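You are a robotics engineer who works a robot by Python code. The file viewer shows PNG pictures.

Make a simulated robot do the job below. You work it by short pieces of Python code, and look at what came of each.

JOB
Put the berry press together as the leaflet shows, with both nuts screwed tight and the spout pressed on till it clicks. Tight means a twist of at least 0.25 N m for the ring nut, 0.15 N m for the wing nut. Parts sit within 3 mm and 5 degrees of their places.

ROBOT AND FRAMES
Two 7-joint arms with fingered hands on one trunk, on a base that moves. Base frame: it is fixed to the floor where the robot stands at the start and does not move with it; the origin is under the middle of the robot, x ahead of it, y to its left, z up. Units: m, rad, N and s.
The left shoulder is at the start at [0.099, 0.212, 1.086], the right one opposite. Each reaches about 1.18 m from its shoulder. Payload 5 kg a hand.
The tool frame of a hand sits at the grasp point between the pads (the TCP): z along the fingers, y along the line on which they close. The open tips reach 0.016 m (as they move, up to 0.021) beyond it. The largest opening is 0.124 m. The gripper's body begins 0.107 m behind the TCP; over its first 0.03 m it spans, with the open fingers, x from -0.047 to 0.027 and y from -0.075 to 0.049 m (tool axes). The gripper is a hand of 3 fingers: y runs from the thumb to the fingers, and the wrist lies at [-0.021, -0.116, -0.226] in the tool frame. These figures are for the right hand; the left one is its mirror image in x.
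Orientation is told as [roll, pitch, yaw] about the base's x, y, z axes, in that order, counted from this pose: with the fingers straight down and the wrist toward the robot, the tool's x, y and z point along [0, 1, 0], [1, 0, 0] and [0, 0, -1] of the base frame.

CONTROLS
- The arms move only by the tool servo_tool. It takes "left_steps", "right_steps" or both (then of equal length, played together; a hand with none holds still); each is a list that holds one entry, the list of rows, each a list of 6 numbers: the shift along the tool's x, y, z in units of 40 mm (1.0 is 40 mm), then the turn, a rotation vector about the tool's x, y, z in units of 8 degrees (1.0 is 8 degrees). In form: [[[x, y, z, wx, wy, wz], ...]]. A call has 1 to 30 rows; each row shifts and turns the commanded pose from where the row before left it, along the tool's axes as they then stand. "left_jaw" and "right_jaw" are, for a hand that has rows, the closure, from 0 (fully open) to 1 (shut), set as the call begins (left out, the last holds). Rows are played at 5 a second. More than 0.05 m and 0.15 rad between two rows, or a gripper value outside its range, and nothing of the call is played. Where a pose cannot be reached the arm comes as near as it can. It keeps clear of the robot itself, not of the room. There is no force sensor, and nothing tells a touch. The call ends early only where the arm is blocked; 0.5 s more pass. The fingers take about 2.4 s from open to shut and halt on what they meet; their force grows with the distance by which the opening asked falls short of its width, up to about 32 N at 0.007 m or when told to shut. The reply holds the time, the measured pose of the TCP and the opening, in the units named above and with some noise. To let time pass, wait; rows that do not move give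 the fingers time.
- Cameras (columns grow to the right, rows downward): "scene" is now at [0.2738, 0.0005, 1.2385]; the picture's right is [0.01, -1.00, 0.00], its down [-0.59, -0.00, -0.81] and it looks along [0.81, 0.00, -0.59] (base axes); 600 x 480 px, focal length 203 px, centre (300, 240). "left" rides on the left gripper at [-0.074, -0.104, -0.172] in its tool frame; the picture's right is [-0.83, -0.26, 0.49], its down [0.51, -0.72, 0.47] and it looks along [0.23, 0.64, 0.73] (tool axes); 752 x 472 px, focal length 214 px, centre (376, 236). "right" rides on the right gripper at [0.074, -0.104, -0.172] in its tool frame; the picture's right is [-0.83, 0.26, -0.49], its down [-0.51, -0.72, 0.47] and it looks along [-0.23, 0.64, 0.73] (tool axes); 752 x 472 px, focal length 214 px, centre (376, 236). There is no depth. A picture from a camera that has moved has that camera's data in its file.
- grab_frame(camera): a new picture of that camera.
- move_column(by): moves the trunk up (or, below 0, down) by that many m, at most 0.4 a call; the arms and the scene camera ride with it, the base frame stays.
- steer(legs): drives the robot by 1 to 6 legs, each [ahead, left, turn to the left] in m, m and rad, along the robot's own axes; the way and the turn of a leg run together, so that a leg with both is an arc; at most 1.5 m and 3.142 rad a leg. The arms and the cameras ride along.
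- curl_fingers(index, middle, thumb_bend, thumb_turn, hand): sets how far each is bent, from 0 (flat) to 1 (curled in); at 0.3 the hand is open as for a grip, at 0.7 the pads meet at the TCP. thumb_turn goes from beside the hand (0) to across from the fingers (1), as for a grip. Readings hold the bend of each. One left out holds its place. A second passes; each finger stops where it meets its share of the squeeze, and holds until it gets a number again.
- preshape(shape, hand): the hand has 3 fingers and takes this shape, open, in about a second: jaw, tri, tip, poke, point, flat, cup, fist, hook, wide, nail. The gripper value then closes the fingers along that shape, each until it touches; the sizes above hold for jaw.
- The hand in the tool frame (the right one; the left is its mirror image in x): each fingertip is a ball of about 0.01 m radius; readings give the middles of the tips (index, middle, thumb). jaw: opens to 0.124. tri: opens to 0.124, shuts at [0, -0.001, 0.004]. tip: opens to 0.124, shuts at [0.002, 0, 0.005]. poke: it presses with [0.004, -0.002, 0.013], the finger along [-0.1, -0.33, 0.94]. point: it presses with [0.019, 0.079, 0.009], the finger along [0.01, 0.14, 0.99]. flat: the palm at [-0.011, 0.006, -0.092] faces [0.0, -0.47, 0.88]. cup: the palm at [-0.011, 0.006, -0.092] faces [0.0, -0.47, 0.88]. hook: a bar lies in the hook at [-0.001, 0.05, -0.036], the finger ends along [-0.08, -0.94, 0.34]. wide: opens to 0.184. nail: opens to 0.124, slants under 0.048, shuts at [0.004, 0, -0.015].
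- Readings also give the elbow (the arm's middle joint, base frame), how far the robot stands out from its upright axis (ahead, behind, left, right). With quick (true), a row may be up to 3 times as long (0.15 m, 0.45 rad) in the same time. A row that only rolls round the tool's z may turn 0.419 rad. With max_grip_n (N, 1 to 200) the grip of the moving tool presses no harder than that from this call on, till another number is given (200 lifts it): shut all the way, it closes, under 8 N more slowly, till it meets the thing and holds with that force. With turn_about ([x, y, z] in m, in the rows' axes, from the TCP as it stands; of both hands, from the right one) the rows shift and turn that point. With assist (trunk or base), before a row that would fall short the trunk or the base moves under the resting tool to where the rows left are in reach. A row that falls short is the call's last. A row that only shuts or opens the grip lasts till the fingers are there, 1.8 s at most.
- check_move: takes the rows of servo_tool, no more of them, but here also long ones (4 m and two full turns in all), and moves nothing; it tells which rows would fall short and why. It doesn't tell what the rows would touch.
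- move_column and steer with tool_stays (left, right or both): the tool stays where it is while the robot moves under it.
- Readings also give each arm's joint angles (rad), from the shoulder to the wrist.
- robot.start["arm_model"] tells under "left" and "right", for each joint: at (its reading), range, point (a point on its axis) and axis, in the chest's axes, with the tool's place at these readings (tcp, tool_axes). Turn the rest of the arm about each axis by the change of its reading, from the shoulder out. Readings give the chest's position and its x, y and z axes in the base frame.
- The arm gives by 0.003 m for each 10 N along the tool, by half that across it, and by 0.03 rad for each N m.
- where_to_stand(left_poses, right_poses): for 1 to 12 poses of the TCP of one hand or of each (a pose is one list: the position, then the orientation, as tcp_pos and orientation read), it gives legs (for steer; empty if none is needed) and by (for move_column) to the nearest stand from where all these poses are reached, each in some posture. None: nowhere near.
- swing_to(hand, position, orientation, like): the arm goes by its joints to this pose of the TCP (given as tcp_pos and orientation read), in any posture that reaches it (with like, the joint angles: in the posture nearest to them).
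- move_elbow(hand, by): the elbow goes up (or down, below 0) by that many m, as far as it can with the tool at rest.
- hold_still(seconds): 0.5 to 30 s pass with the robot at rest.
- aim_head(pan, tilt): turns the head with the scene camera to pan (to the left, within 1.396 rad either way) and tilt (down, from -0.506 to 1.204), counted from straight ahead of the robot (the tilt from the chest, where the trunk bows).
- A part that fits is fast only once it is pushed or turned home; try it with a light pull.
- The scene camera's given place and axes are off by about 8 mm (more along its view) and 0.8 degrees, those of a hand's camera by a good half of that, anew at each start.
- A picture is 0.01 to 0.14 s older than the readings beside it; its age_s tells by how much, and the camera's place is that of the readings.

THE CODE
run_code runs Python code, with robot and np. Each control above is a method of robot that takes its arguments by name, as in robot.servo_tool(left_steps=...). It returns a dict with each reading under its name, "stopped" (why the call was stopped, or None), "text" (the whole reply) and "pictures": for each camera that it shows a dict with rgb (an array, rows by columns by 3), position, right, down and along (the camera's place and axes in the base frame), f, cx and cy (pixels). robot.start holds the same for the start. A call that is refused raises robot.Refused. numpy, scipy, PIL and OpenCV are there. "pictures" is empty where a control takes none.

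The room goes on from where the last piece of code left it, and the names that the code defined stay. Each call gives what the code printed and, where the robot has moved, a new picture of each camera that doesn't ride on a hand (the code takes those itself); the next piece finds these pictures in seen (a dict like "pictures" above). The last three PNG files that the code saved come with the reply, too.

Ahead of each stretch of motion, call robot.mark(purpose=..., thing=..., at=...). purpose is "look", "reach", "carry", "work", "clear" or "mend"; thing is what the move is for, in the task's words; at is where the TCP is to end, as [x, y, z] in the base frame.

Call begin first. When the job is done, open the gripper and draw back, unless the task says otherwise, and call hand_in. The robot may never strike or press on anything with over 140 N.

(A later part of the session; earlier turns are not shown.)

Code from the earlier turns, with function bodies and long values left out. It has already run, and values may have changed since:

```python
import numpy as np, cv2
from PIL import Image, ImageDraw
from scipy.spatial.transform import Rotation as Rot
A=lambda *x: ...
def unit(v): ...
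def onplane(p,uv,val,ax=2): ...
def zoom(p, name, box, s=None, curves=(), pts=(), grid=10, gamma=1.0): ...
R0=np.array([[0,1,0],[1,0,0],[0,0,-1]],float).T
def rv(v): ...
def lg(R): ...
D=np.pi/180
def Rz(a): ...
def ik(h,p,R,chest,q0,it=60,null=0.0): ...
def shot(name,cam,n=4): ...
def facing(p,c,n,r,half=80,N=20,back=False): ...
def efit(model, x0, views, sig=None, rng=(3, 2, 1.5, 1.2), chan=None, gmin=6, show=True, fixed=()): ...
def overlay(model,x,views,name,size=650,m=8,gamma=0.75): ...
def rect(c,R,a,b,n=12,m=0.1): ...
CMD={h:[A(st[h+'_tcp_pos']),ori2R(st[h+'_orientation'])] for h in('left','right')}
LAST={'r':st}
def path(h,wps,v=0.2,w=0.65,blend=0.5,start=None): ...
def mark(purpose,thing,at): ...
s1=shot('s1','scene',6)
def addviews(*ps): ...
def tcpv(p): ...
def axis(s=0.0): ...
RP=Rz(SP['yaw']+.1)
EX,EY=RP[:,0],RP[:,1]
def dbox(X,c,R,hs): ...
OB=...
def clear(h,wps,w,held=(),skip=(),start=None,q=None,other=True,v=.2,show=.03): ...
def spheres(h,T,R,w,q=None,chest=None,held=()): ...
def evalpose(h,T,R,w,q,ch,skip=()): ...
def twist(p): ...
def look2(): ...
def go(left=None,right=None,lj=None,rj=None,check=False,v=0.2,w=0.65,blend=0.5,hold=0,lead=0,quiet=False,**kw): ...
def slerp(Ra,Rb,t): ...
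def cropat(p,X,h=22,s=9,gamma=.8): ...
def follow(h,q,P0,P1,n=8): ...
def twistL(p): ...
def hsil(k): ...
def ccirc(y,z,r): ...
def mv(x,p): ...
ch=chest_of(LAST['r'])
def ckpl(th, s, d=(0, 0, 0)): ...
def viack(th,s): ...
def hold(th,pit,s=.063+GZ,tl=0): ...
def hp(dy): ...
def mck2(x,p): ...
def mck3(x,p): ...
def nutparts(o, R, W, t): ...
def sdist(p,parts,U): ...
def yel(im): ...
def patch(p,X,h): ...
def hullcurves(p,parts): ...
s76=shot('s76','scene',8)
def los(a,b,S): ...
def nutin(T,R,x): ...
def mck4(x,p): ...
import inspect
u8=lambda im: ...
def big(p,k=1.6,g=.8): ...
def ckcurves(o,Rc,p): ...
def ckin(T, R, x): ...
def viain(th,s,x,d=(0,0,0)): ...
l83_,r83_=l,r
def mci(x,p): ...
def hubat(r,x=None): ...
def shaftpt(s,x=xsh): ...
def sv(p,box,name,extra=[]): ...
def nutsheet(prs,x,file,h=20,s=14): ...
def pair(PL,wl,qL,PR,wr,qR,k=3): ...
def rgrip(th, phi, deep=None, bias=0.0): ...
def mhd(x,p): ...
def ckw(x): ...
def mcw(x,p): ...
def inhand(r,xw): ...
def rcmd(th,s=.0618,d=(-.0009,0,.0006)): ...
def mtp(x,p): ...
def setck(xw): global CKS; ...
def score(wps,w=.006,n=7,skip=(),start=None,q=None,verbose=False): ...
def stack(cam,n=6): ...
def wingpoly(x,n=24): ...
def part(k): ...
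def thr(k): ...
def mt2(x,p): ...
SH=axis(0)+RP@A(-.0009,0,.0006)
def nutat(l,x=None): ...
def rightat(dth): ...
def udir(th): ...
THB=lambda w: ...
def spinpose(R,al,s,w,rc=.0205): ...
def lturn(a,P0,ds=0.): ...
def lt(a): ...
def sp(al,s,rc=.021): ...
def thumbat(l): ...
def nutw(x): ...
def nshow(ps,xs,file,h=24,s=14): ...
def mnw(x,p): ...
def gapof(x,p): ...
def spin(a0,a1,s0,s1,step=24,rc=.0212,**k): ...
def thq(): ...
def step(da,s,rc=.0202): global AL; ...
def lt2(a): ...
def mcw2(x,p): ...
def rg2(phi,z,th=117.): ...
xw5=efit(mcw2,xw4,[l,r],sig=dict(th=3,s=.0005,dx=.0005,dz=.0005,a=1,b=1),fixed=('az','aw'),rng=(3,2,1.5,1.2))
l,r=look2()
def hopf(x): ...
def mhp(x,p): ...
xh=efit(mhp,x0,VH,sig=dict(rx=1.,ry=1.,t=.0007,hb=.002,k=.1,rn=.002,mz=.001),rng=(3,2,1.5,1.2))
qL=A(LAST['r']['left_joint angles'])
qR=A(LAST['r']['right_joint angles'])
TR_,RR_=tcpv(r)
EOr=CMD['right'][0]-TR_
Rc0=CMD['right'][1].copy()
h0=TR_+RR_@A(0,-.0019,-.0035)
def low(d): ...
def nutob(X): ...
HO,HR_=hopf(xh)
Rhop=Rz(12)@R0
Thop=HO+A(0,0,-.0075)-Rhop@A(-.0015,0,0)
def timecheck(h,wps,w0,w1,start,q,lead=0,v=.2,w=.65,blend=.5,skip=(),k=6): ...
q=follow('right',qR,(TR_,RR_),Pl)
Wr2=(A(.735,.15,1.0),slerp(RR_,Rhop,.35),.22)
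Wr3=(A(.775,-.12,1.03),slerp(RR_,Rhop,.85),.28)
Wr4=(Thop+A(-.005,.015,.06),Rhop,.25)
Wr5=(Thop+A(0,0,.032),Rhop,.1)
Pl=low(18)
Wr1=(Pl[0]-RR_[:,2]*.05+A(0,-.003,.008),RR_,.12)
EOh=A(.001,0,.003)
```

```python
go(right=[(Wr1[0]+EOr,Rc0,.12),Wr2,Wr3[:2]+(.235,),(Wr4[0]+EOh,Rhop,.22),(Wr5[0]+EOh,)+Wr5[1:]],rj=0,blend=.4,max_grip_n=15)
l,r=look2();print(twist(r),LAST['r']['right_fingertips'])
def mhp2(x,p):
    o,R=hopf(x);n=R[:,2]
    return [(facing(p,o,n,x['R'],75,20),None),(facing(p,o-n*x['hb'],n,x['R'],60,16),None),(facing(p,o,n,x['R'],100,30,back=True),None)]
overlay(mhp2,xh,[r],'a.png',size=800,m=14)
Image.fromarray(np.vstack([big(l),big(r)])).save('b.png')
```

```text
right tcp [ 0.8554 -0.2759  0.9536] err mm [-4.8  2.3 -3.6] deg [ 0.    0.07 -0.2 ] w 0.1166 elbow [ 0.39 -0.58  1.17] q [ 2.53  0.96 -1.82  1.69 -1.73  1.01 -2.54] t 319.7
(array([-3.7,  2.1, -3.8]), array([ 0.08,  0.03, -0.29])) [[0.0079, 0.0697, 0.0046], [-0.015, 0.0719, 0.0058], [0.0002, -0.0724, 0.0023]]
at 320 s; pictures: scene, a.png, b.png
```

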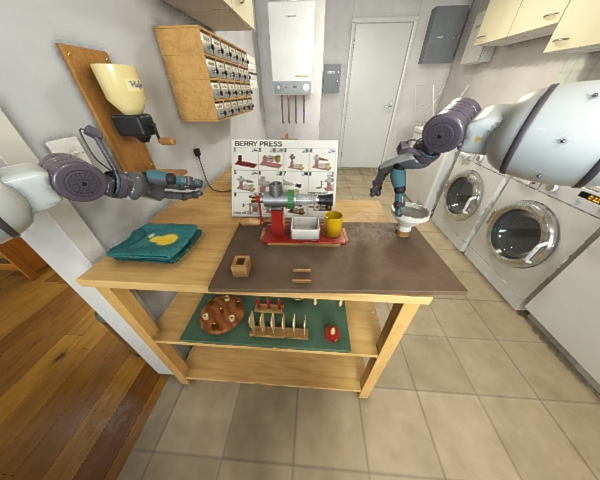

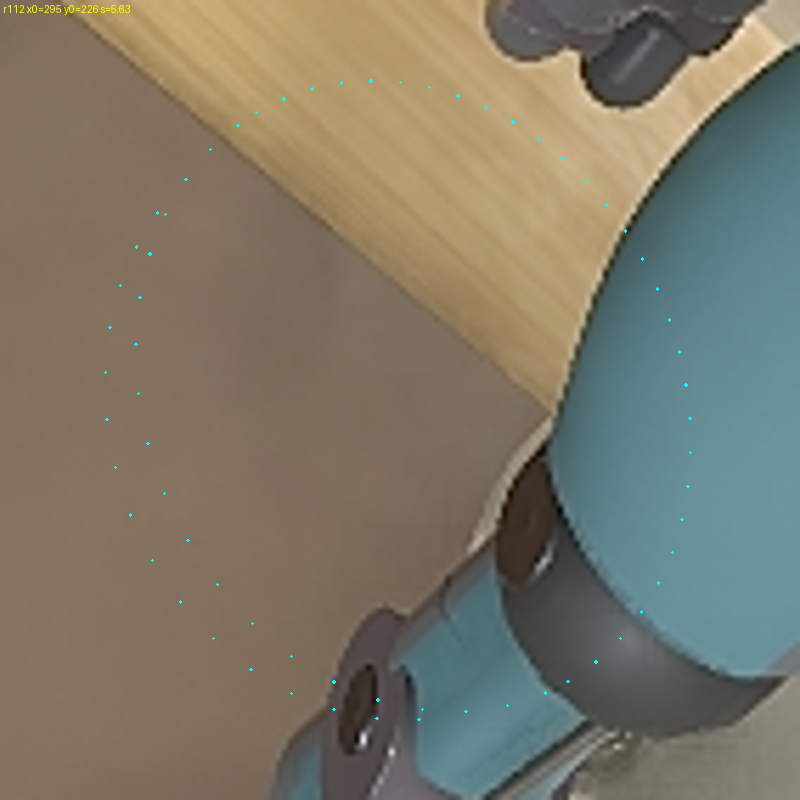

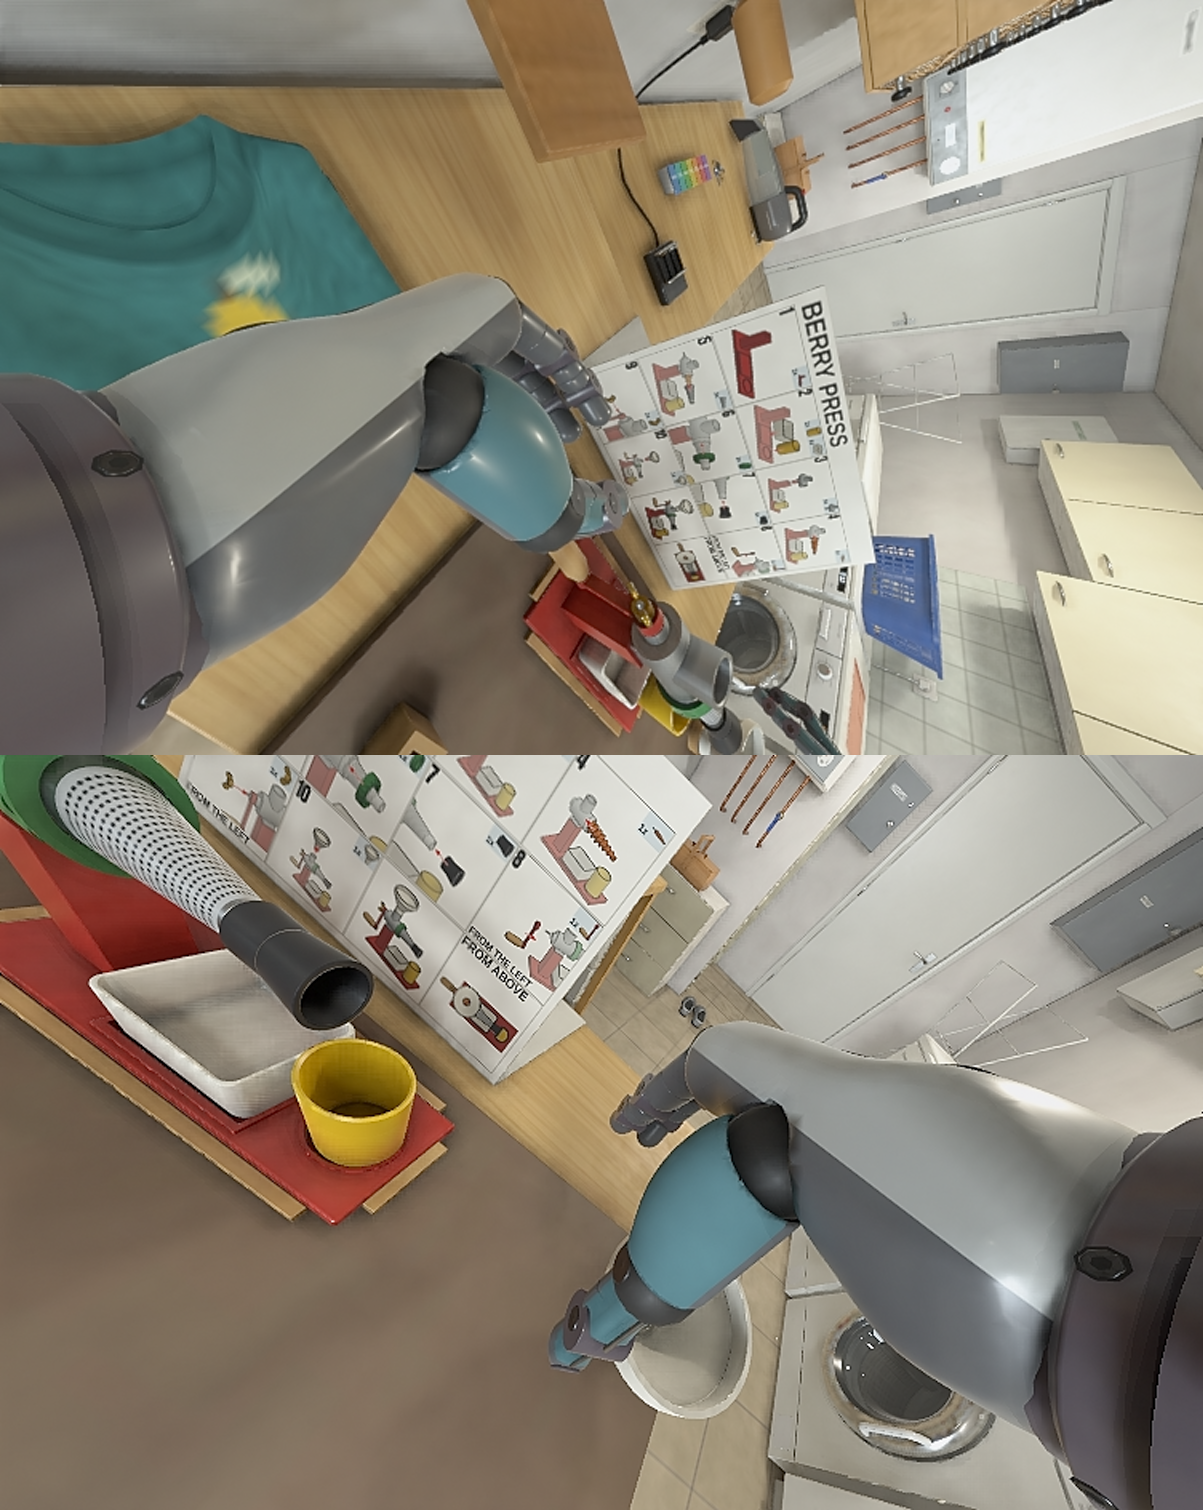

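```python
l112_,r112_=l,r
sc=shot('s112','scene')
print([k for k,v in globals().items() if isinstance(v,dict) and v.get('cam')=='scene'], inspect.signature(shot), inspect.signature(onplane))
print(LAST['r']['text'])
a=zoom(sc,'a.png',(160,170,480,310),s=5.4,gamma=.9,grid=20)
s0_=robot.start['pictures']['scene']
b=zoom({'rgb':s0_['rgb']},'a.png',(160,170,480,310),s=5.4,gamma=.9,grid=20)
Image.fromarray(np.vstack([a,b])).save('a.png')
zoom(r,'b.png',(0,0,330,310),s=4,gamma=.85,grid=0)
```

```text
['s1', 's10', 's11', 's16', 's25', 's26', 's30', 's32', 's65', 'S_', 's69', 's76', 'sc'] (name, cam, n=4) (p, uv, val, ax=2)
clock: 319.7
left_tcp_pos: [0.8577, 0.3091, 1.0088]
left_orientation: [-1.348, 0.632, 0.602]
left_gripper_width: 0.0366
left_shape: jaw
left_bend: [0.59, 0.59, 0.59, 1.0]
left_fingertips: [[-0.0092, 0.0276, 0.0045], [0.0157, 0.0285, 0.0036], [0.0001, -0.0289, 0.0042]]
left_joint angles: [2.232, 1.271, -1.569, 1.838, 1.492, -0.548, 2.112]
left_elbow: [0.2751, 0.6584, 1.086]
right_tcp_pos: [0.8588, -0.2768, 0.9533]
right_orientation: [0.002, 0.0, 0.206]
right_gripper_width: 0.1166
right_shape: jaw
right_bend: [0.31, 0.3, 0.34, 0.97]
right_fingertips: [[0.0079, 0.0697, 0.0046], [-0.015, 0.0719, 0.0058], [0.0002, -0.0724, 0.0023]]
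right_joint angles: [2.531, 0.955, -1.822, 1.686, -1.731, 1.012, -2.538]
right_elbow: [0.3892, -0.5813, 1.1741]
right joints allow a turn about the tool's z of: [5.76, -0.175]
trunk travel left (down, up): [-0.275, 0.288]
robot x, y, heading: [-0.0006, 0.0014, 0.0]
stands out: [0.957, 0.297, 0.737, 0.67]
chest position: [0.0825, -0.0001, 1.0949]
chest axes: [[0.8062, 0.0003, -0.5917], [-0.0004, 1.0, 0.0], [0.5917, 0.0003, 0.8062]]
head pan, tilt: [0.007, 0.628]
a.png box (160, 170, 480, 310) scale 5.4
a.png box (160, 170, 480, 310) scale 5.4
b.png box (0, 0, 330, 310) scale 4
at 322 s; pictures: a.png, b.png
```

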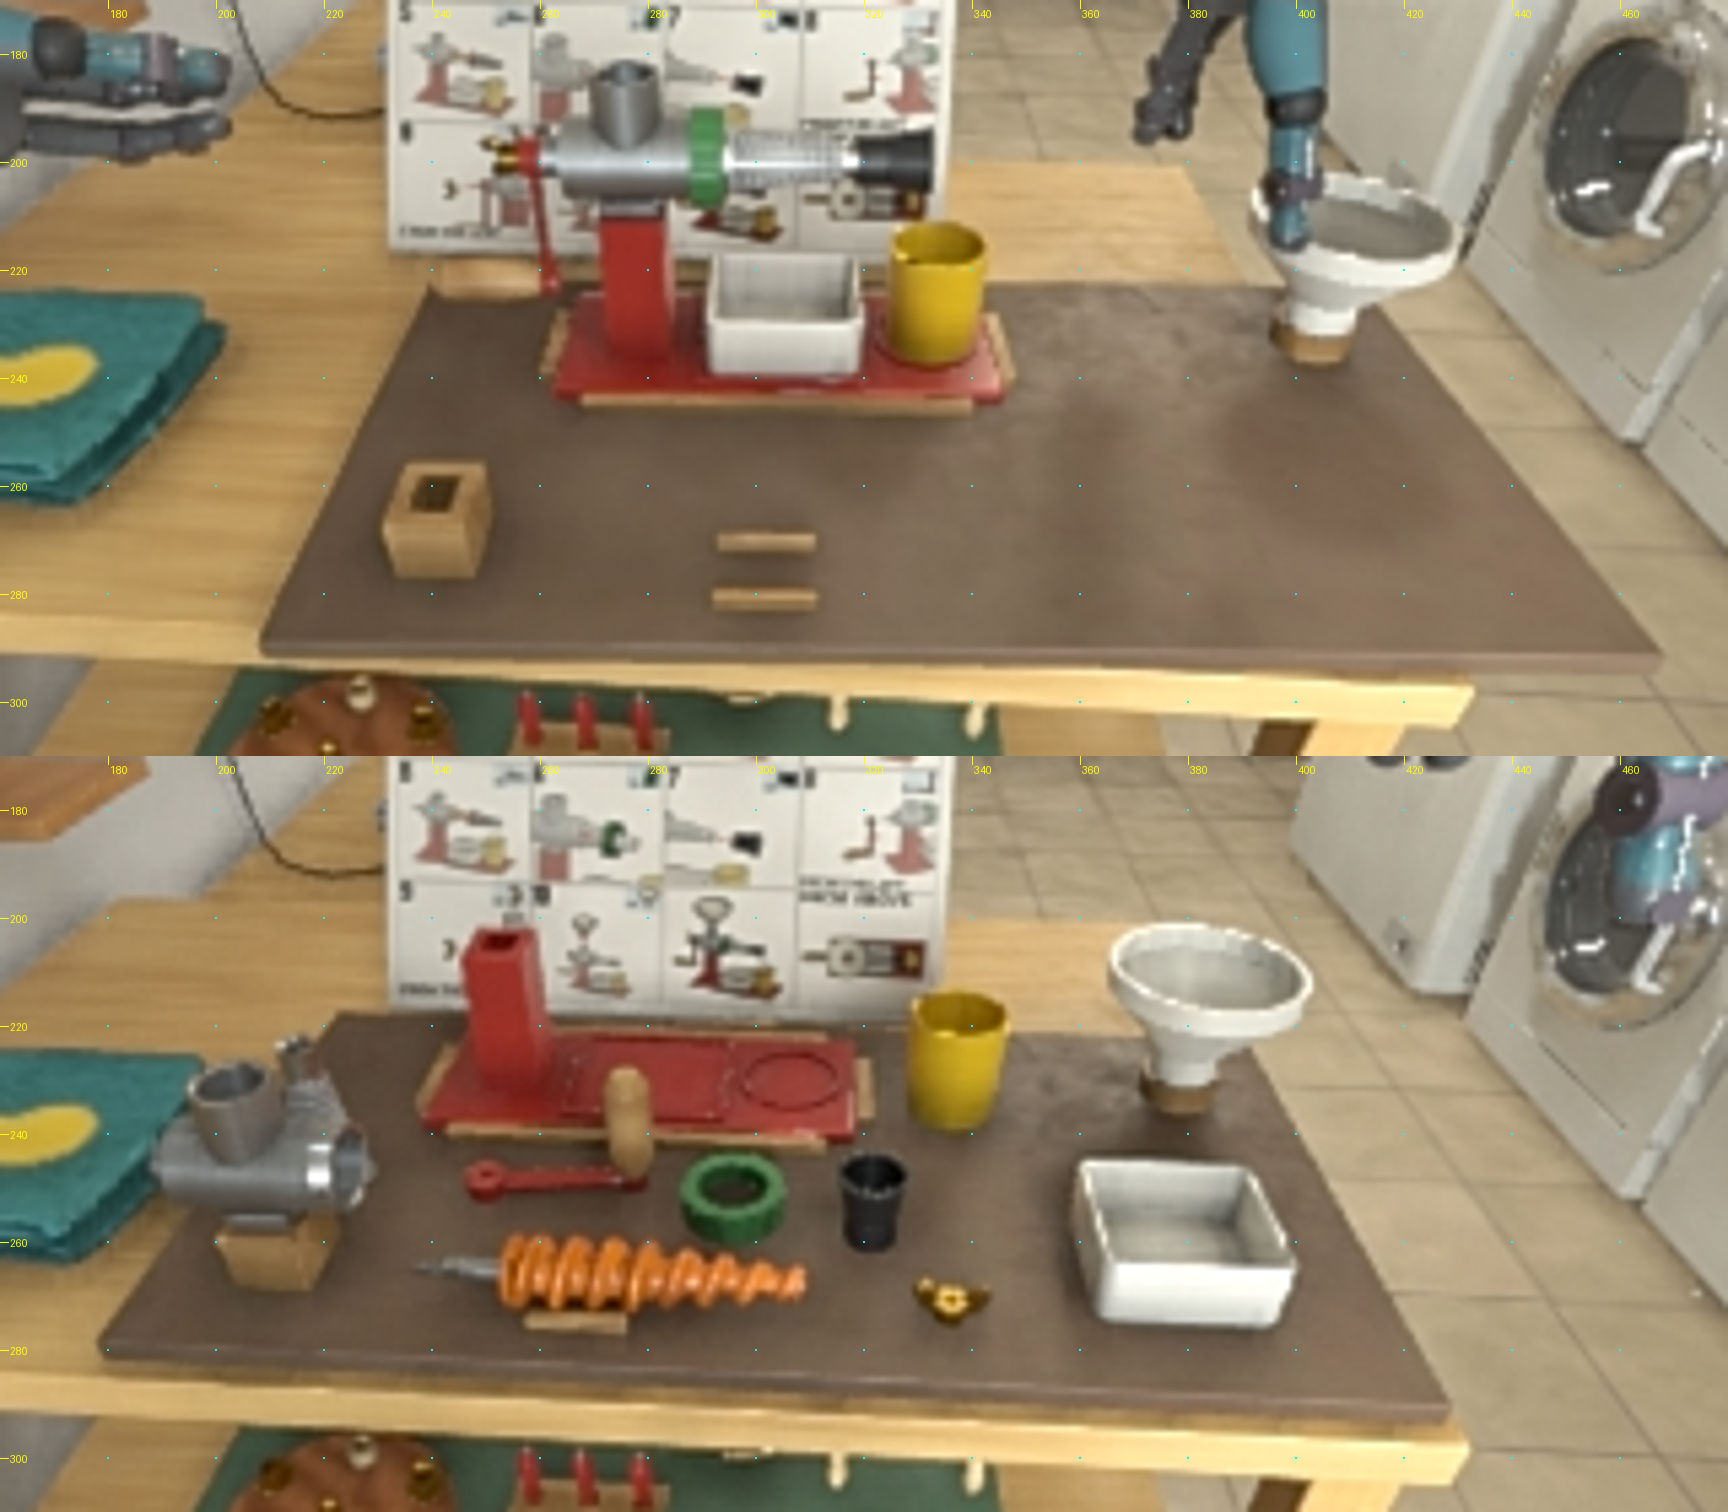

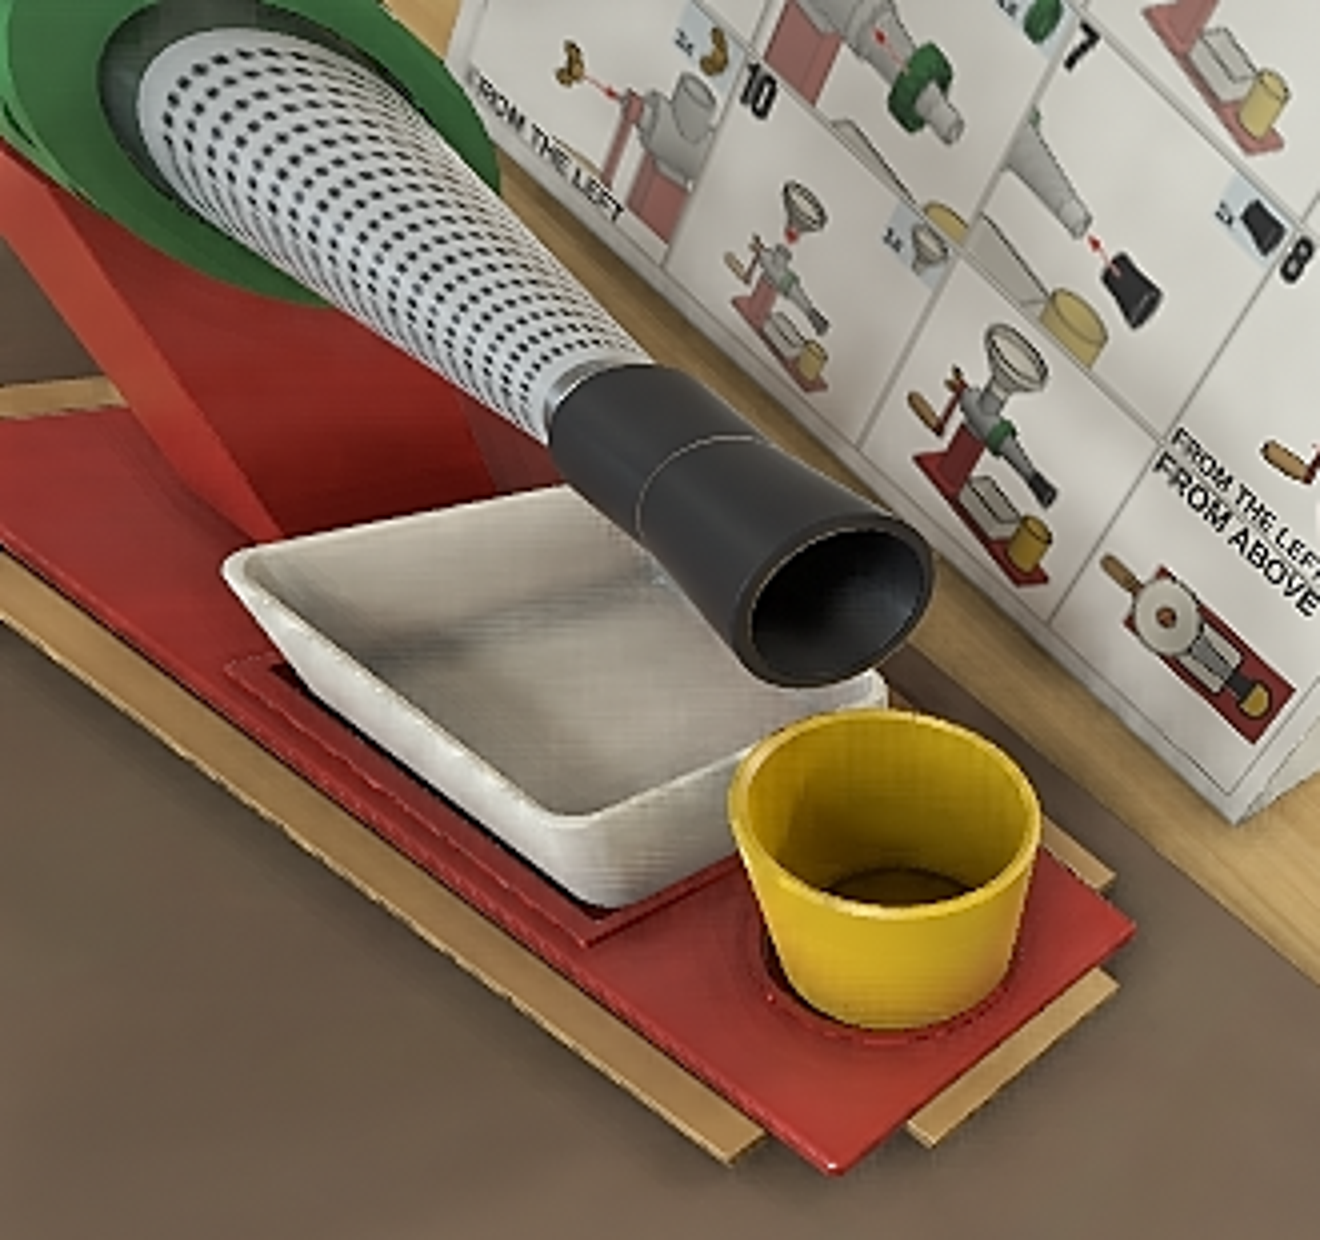

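```python
import io,contextlib
with contextlib.redirect_stdout(io.StringIO()):
    try: addviews(sc)
    except Exception as e: print(e)
print(sc['position'],s1['position'],s76['position'],sc.get('e'))
a=zoom(s1,'a.png',(170,205,260,290),s=9,gamma=.9,grid=10);b=zoom(sc,'a.png',(195,205,285,290),s=9,gamma=.9,grid=10)
c=zoom(s1,'a.png',(370,210,460,298),s=9,gamma=.9,grid=10);d=zoom(sc,'a.png',(385,210,475,298),s=9,gamma=.9,grid=10)
Image.fromarray(np.vstack([np.hstack([a,b]),np.hstack([c,d])])).save('a.png')
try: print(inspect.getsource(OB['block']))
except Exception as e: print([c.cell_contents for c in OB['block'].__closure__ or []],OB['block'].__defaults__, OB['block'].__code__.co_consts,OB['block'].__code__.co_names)
B0=A(.68,.275,.86)
Image.fromarray(np.hstack([cropat(r83_,B0,h=45,s=6),cropat(l95,B0,h=45,s=6),cropat(r88,B0,h=45,s=6)])).save('b.png')
```

```text
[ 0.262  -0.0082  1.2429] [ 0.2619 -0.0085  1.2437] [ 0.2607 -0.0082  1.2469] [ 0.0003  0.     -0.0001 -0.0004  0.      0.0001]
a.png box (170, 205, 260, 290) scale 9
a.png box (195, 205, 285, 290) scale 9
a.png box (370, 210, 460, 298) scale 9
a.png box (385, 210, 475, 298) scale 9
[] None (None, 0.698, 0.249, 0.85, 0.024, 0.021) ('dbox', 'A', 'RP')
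at 322 s; pictures: a.png, b.png
```

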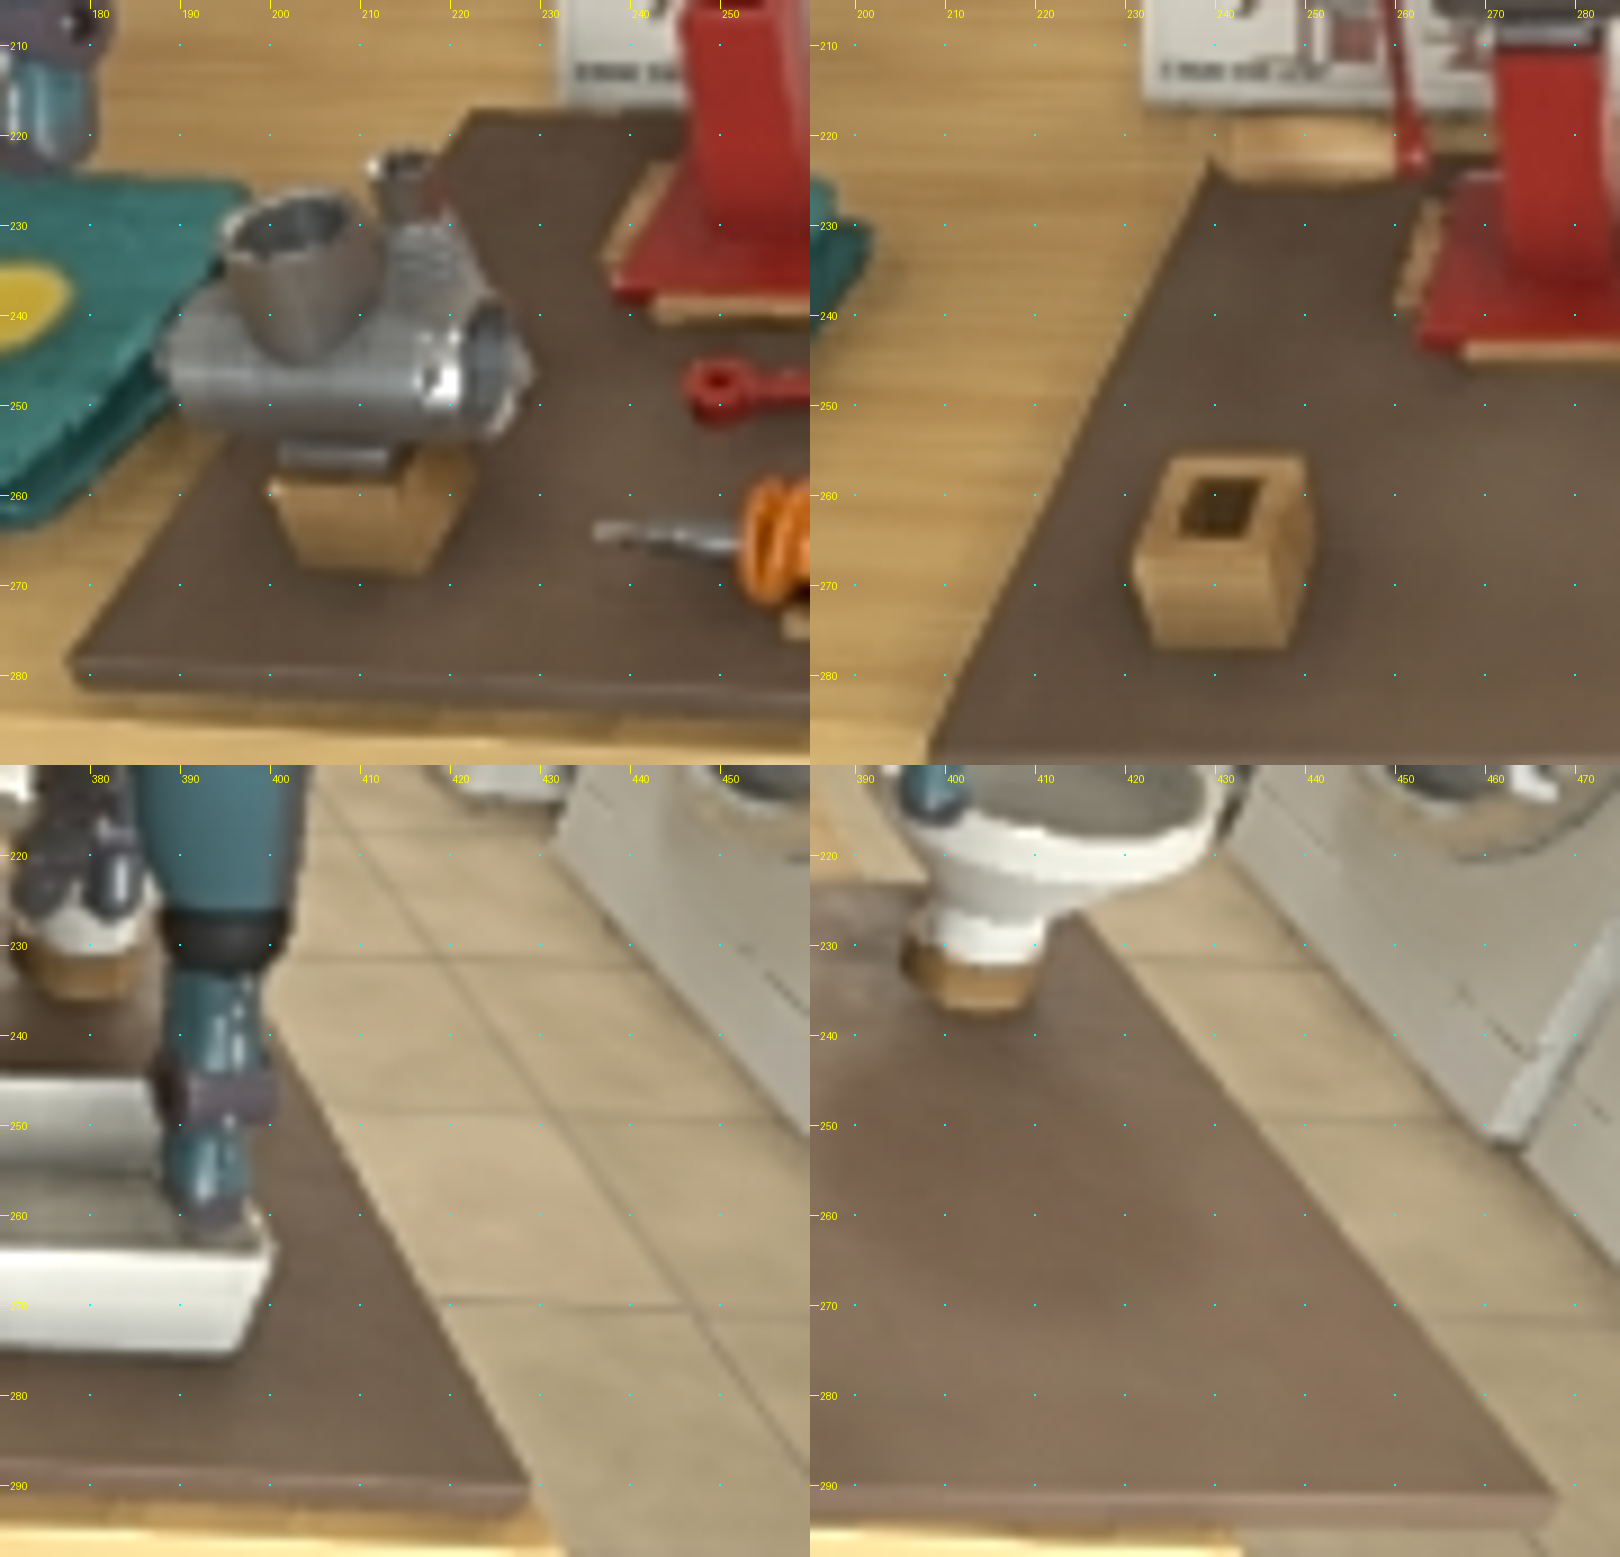

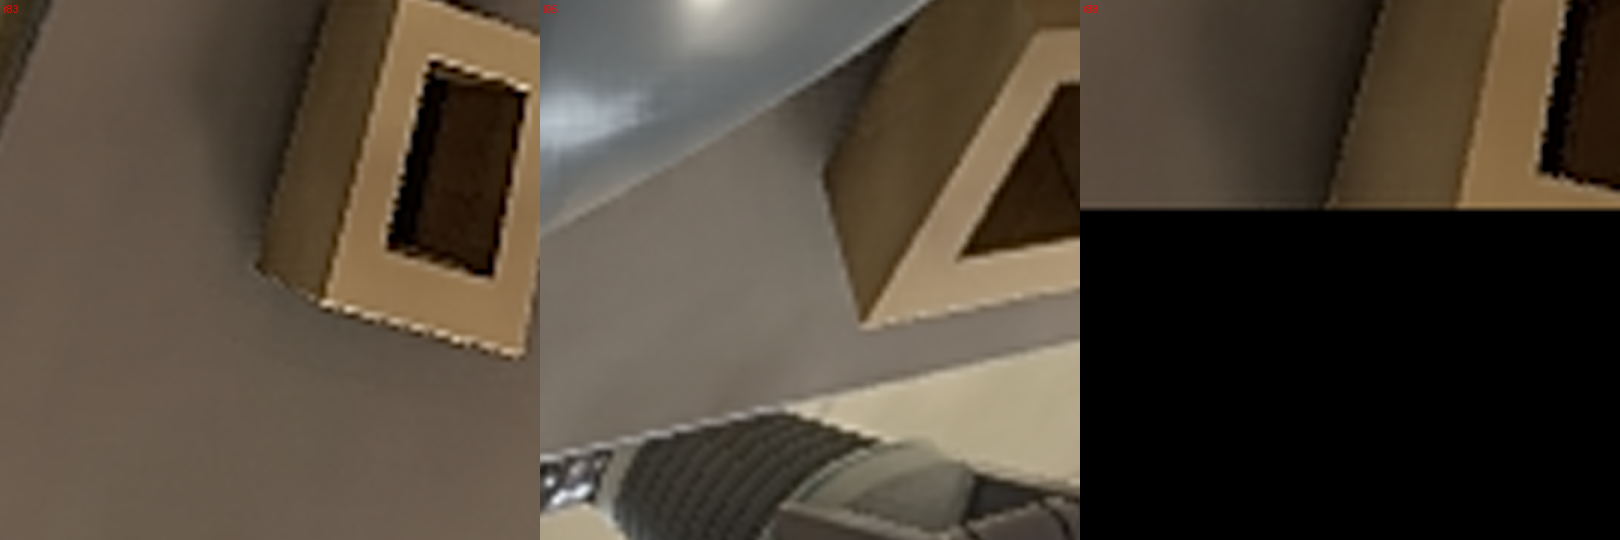

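```python
P0=A([onplane(s1,u,.836) for u in((177.3,278),(429,290.5),(222.3,217.5))]);P1=A([onplane(sc,u,.836) for u in((208,288.8),(467.8,291),(239.5,222.3))])
print(P0.round(4),P1.round(4))
def rigid(P,Q):
    a,b=P[:,:2]-P[:,:2].mean(0),Q[:,:2]-Q[:,:2].mean(0);an=np.degrees(np.arctan2((a[:,0]*b[:,1]-a[:,1]*b[:,0]).sum(),(a*b).sum()))
    R=Rz(an);t=Q.mean(0)-R@P.mean(0);t[2]=0;return R,t,an
RM,tM,an=rigid(P0,P1);print(an,((P0@RM.T+tM)-P1).round(4))
def mblk(x,p):
    R=Rz(x['yaw']);c=A(x['x'],x['y'],x['z']);cs=[(k,None) for k in rect(c,R,x['a'],x['b'],8,.15)]
    bot=rect(A(x['x'],x['y'],.8358),R,x['a'],x['b'],8,.15);nr=[R@A(0,-1,0),R@A(1,0,0),R@A(0,1,0),R@A(-1,0,0)]
    return cs+[(k,None) for k,n in zip(bot,nr) if (p['position']-k.mean(0))@n>.03]
xb0=efit(mblk,dict(x=.698,y=.249,z=.871,yaw=-3.3,a=.024,b=.0175),[r83_,l95],rng=(5,3,2,1.2))
c1=RM@A(xb0['x'],xb0['y'],0)+tM;print('predicted',c1)
xb1=efit(mblk,{**xb0,'x':c1[0],'y':c1[1],'yaw':xb0['yaw']+an},[sc,l112_],fixed=('z','a','b'),rng=(2,1.5,1.2))
overlay(mblk,xb0,[r83_,l95],'a.png',size=500);overlay(mblk,xb1,[sc,l112_],'b.png',size=500)
print('hopper',RM@HO+tM,'throat',RM@axis(0)+tM)
```

```text
[[ 0.6395  0.3262  0.836 ]
 [ 0.5981 -0.3304  0.836 ]
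 [ 0.962   0.3053  0.836 ]] [[ 0.6018  0.2291  0.836 ]
 [ 0.5967 -0.4259  0.836 ]
 [ 0.9241  0.2278  0.836 ]]
3.205036284345455 [[-0.0005  0.0014  0.    ]
 [ 0.     -0.0014  0.    ]
 [ 0.0005 -0.0001  0.    ]]
x=0.6995(0.0001) y=0.2524(0.0001) z=0.8716(0.0001) yaw=-3.3911(0.2948) a=0.0227(0.0001) b=0.0152(0.0001) | n 79 med 0.08
predicted [0.6653 0.1602 0.    ]
x=0.6666(0.0001) y=0.1600(0.0002) yaw=-0.5035(0.5477) | n 58 med 0.06
hopper [ 0.8549 -0.362   0.9298] throat [0.8401 0.0699 0.9707]
at 322 s; pictures: a.png, b.png
```

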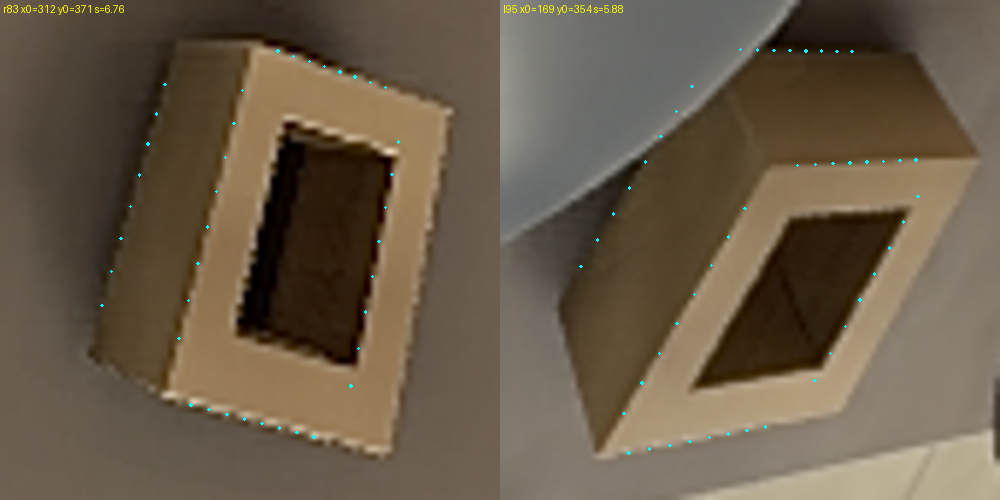

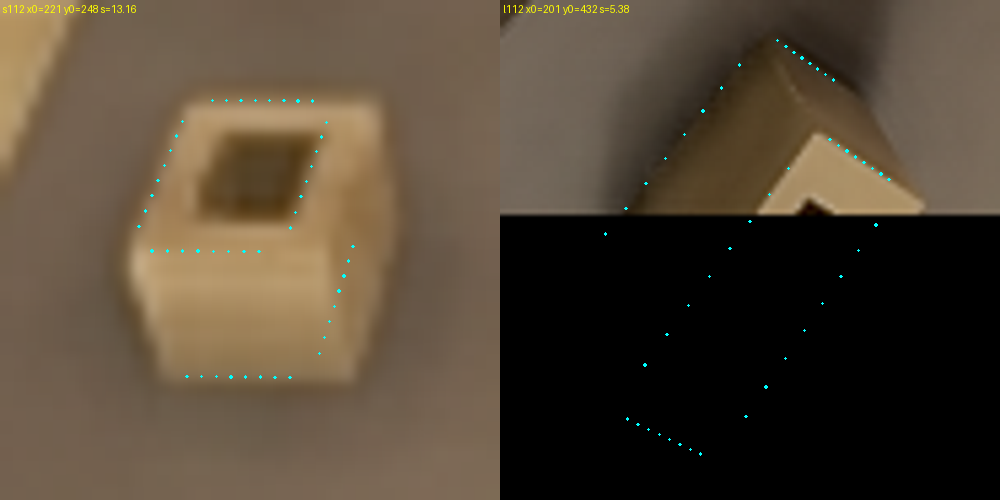

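```python
OB0=dict(OB);MOV=['cup','tray','column','barrel','throat','shaft','hopper','block','scr','ring','spout','rails','nut','crank']
setck({**xw5,'th':180.})
OB0['block']=lambda X:dbox(X,A(.6993,.248,.85),RP,A(.0227,.0196,.0216))
def setmat(R,t):
    for k in MOV: OB[k]=(lambda f:lambda X:f(R.T@(X-t)))(OB0[k])
setmat(RM,tM)
qL=A(LAST['r']['left_joint angles']);qR=A(LAST['r']['right_joint angles'])
Rpu=Rz(-15)@R0;MID=A(.016,.010,.005);DB=A(.033,.0923,0);ud=unit(DB)
Cb=A(.6666,.136-.0102,.858);Tpu=Cb-Rpu@MID
Pl0=tuple(CMD['left'])
Wp=[(A(.74,.28,1.0),slerp(Pl0[1],Rpu,.45)),(Tpu-ud*.012+A(0,.01,.06),Rpu),(Tpu-ud*.012,Rpu)]
clear('left',Wp,.01,show=.05)
q=qL;P=Pl0
for Q in Wp: q=follow('left',q,P,Q);P=Q
print(evalpose('left',Tpu,Rpu,0,q,ch)[2]);print(np.degrees(np.linalg.norm(lg(Rpu@Pl0[1].T))))
go(left=Wp+[(Tpu+DB,Rpu)],check=True)
```

```text
middle-block 11@36; index-table 11@39; middle-table 11@39; thumb-table 12@39; thumb-block 19@36; index-block 34@35 | ik 0.000 [ 2.35  0.93 -1.72  2.29  1.01 -1.22  1.22] elbow [0.41 0.57 1.12]
middle-block 0 thumb-block 8 index-table 11 middle-table 11
107.35498909332769
22 rows: every row is in reach
left fingertips at the last pose, as now bent (base frame): [[0.709, 0.191, 0.856], [0.717, 0.215, 0.857], [0.657, 0.214, 0.857]]
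at 324 s; pictures: scene
```

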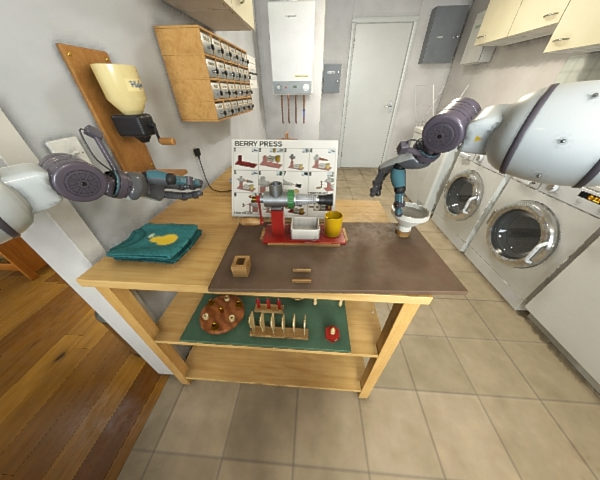

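```python
ELp=A(.001,0,.0025)
mark('mend','mat',Tpu)
go(left=[Wp[0],(Wp[1][0]+ELp,Rpu),(Wp[2][0]+ELp,Rpu,.1)],lj=1,max_grip_n=30,w=.7)
l,r=look2();print(twistL(l),tcpv(l)[0],LAST['r']['left_fingertips'],LAST['r']['right_fingertips'],LAST['r']['right_bend'],LAST['r']['right_gripper_width'])
l113_=l;sc=shot('s113','scene')
Image.fromarray(np.vstack([big(l),big(r)])).save('b.png')
zoom(sc,'a.png',(200,150,440,300),s=6,gamma=.9,grid=20)
```

```text
left tcp [0.6487 0.1019 0.8645] err mm [-1.   0.2 -1. ] deg [0.01 0.1  0.08] w 0.0 elbow [0.41 0.57 1.12] q [ 2.32  0.93 -1.7   2.28  1.   -1.23  1.22] t 328.4
(array([-1.5,  0.6, -1.3]), array([0.04, 0.13, 0.12])) [0.6483 0.1023 0.8642] [[-0.005, 0.007, 0.0041], [0.0158, 0.0031, 0.0016], [0.0022, -0.0038, 0.0017]] [[0.0079, 0.0697, 0.0046], [-0.015, 0.0719, 0.0058], [0.0002, -0.0724, 0.0023]] [0.31, 0.3, 0.34, 0.97] 0.1166
a.png box (200, 150, 440, 300) scale 6
at 331 s; pictures: scene, b.png, a.png
```

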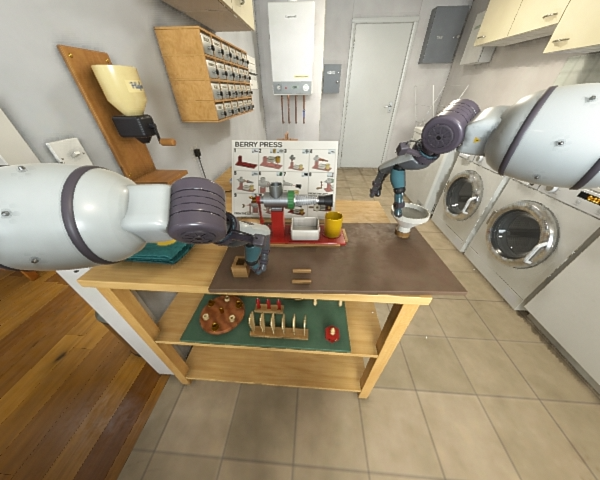

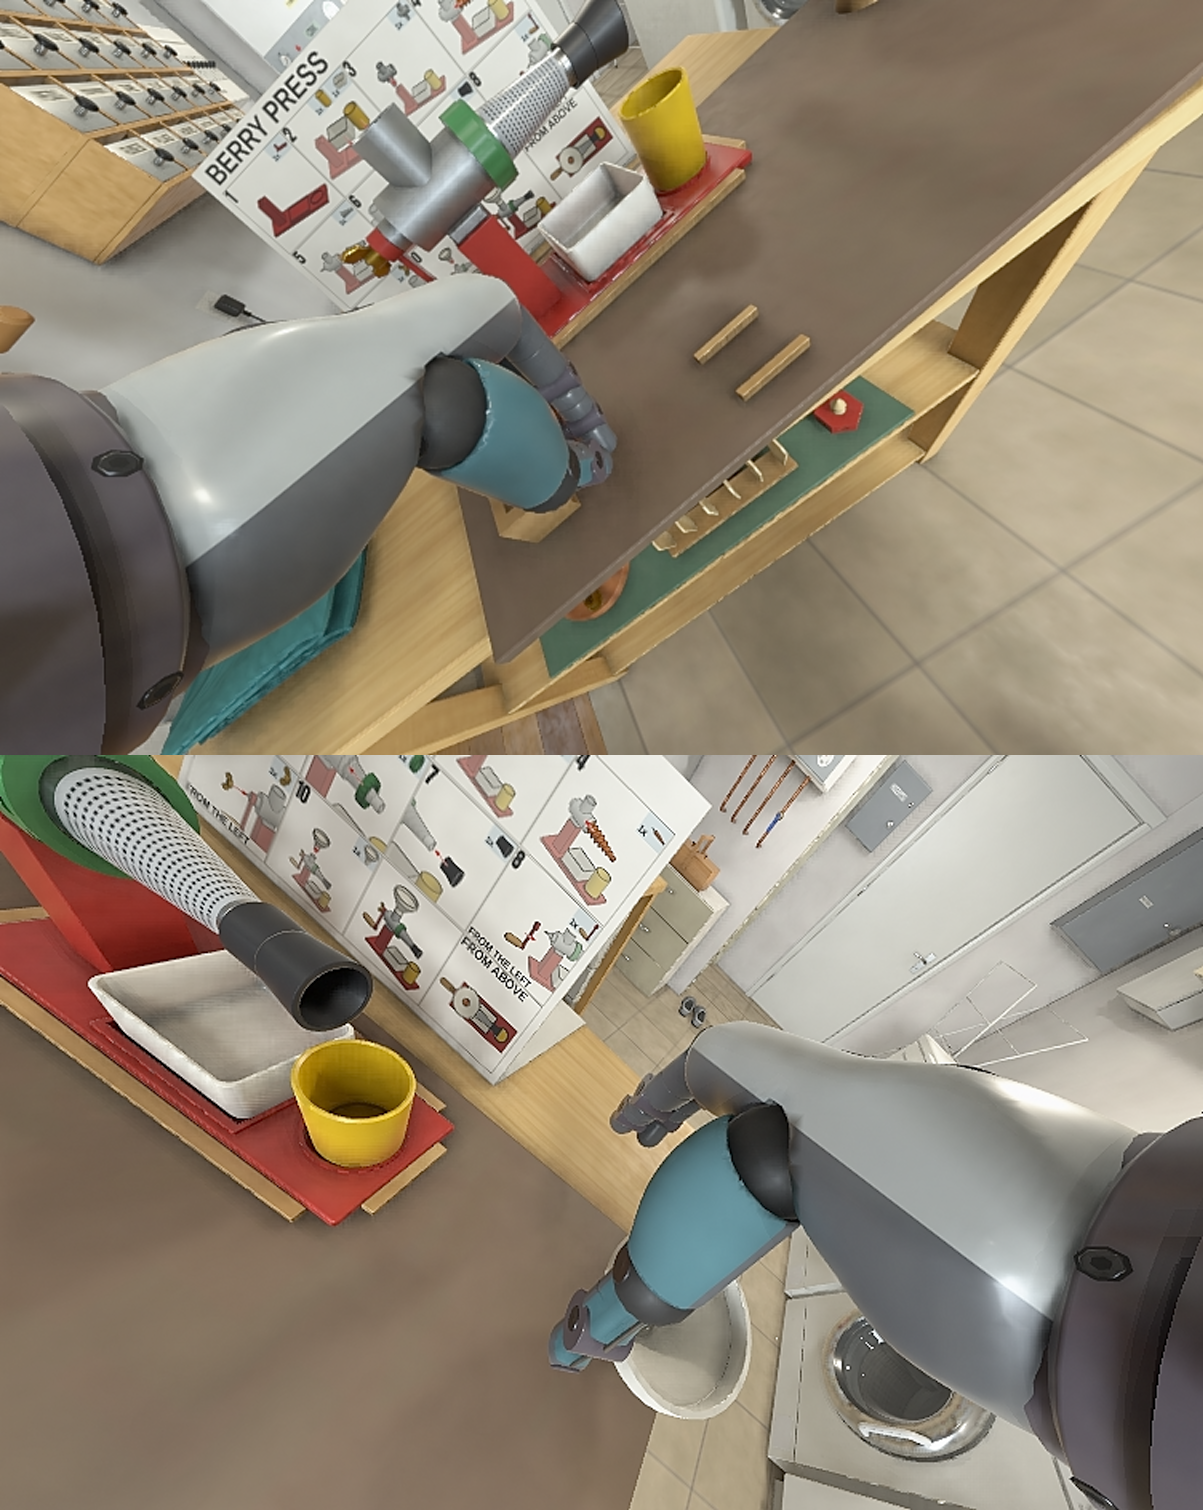

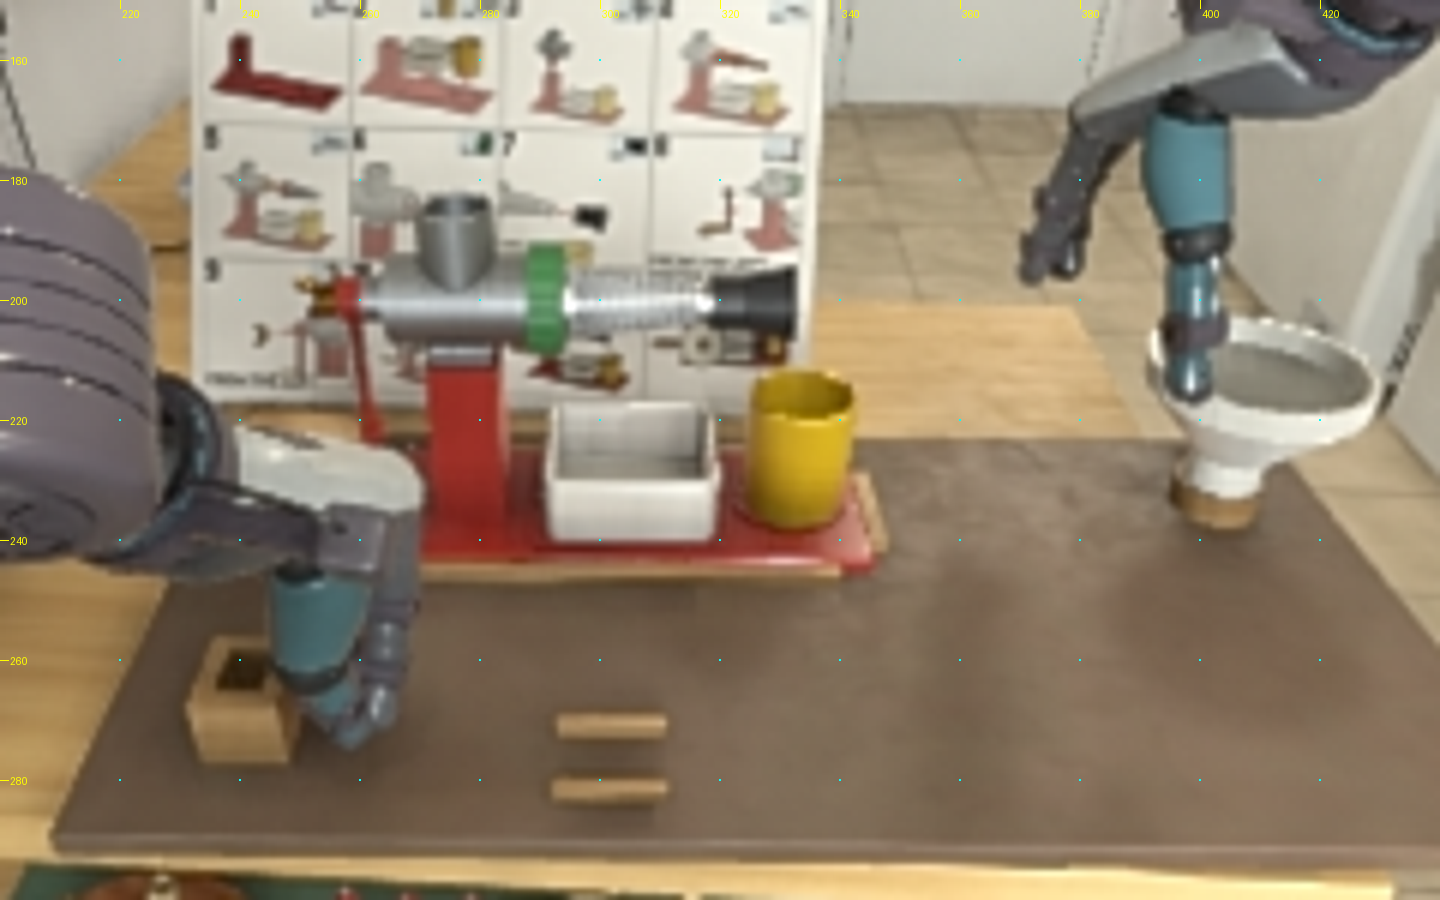

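```python
T0p=CMD['left'][0]+A(.004,0,-.005)
mark('mend','mat',Tpu+DB)
go(left=[(T0p+ud*.008,None,.04),(T0p+ud*.036,None,.03)],blend=.2)
sc=shot('s114','scene');r=shot('rq','right');print(LAST['r']['left_fingertips'],LAST['r']['left_bend'])
def matnow(sc,r=None):
    return efit(mblk2,dict(MX),[sc],rng=(4,2,1.2),fixed=('L','W'))
def mblk2(x,p):
    R=Rz(x['yaw']);c=A(x['x'],x['y'],.836);e=rect(c,R,x['W'],x['L'],24,.04);return [(e[0][:16],None),(e[3][:14],None),(e[1][4:9],None)]
zoom(sc,'a.png',(170,150,480,300),s=5,gamma=.9,grid=20)
```

```text
left tcp [0.6613 0.1263 0.8591] err mm [-4.6 -9.3 -1.4] deg [-0.28  0.13 -0.4 ] w 0.0 elbow [0.39 0.59 1.12] q [ 2.34  0.98 -1.72  2.26  1.02 -1.17  1.14] t 333.1
[[-0.005, 0.007, 0.0041], [0.0149, 0.0031, 0.0017], [0.0026, -0.0054, 0.0024]] [0.7, 0.72, 0.71, 1.0]
a.png box (170, 150, 480, 300) scale 5
at 333 s; pictures: scene, a.png
```

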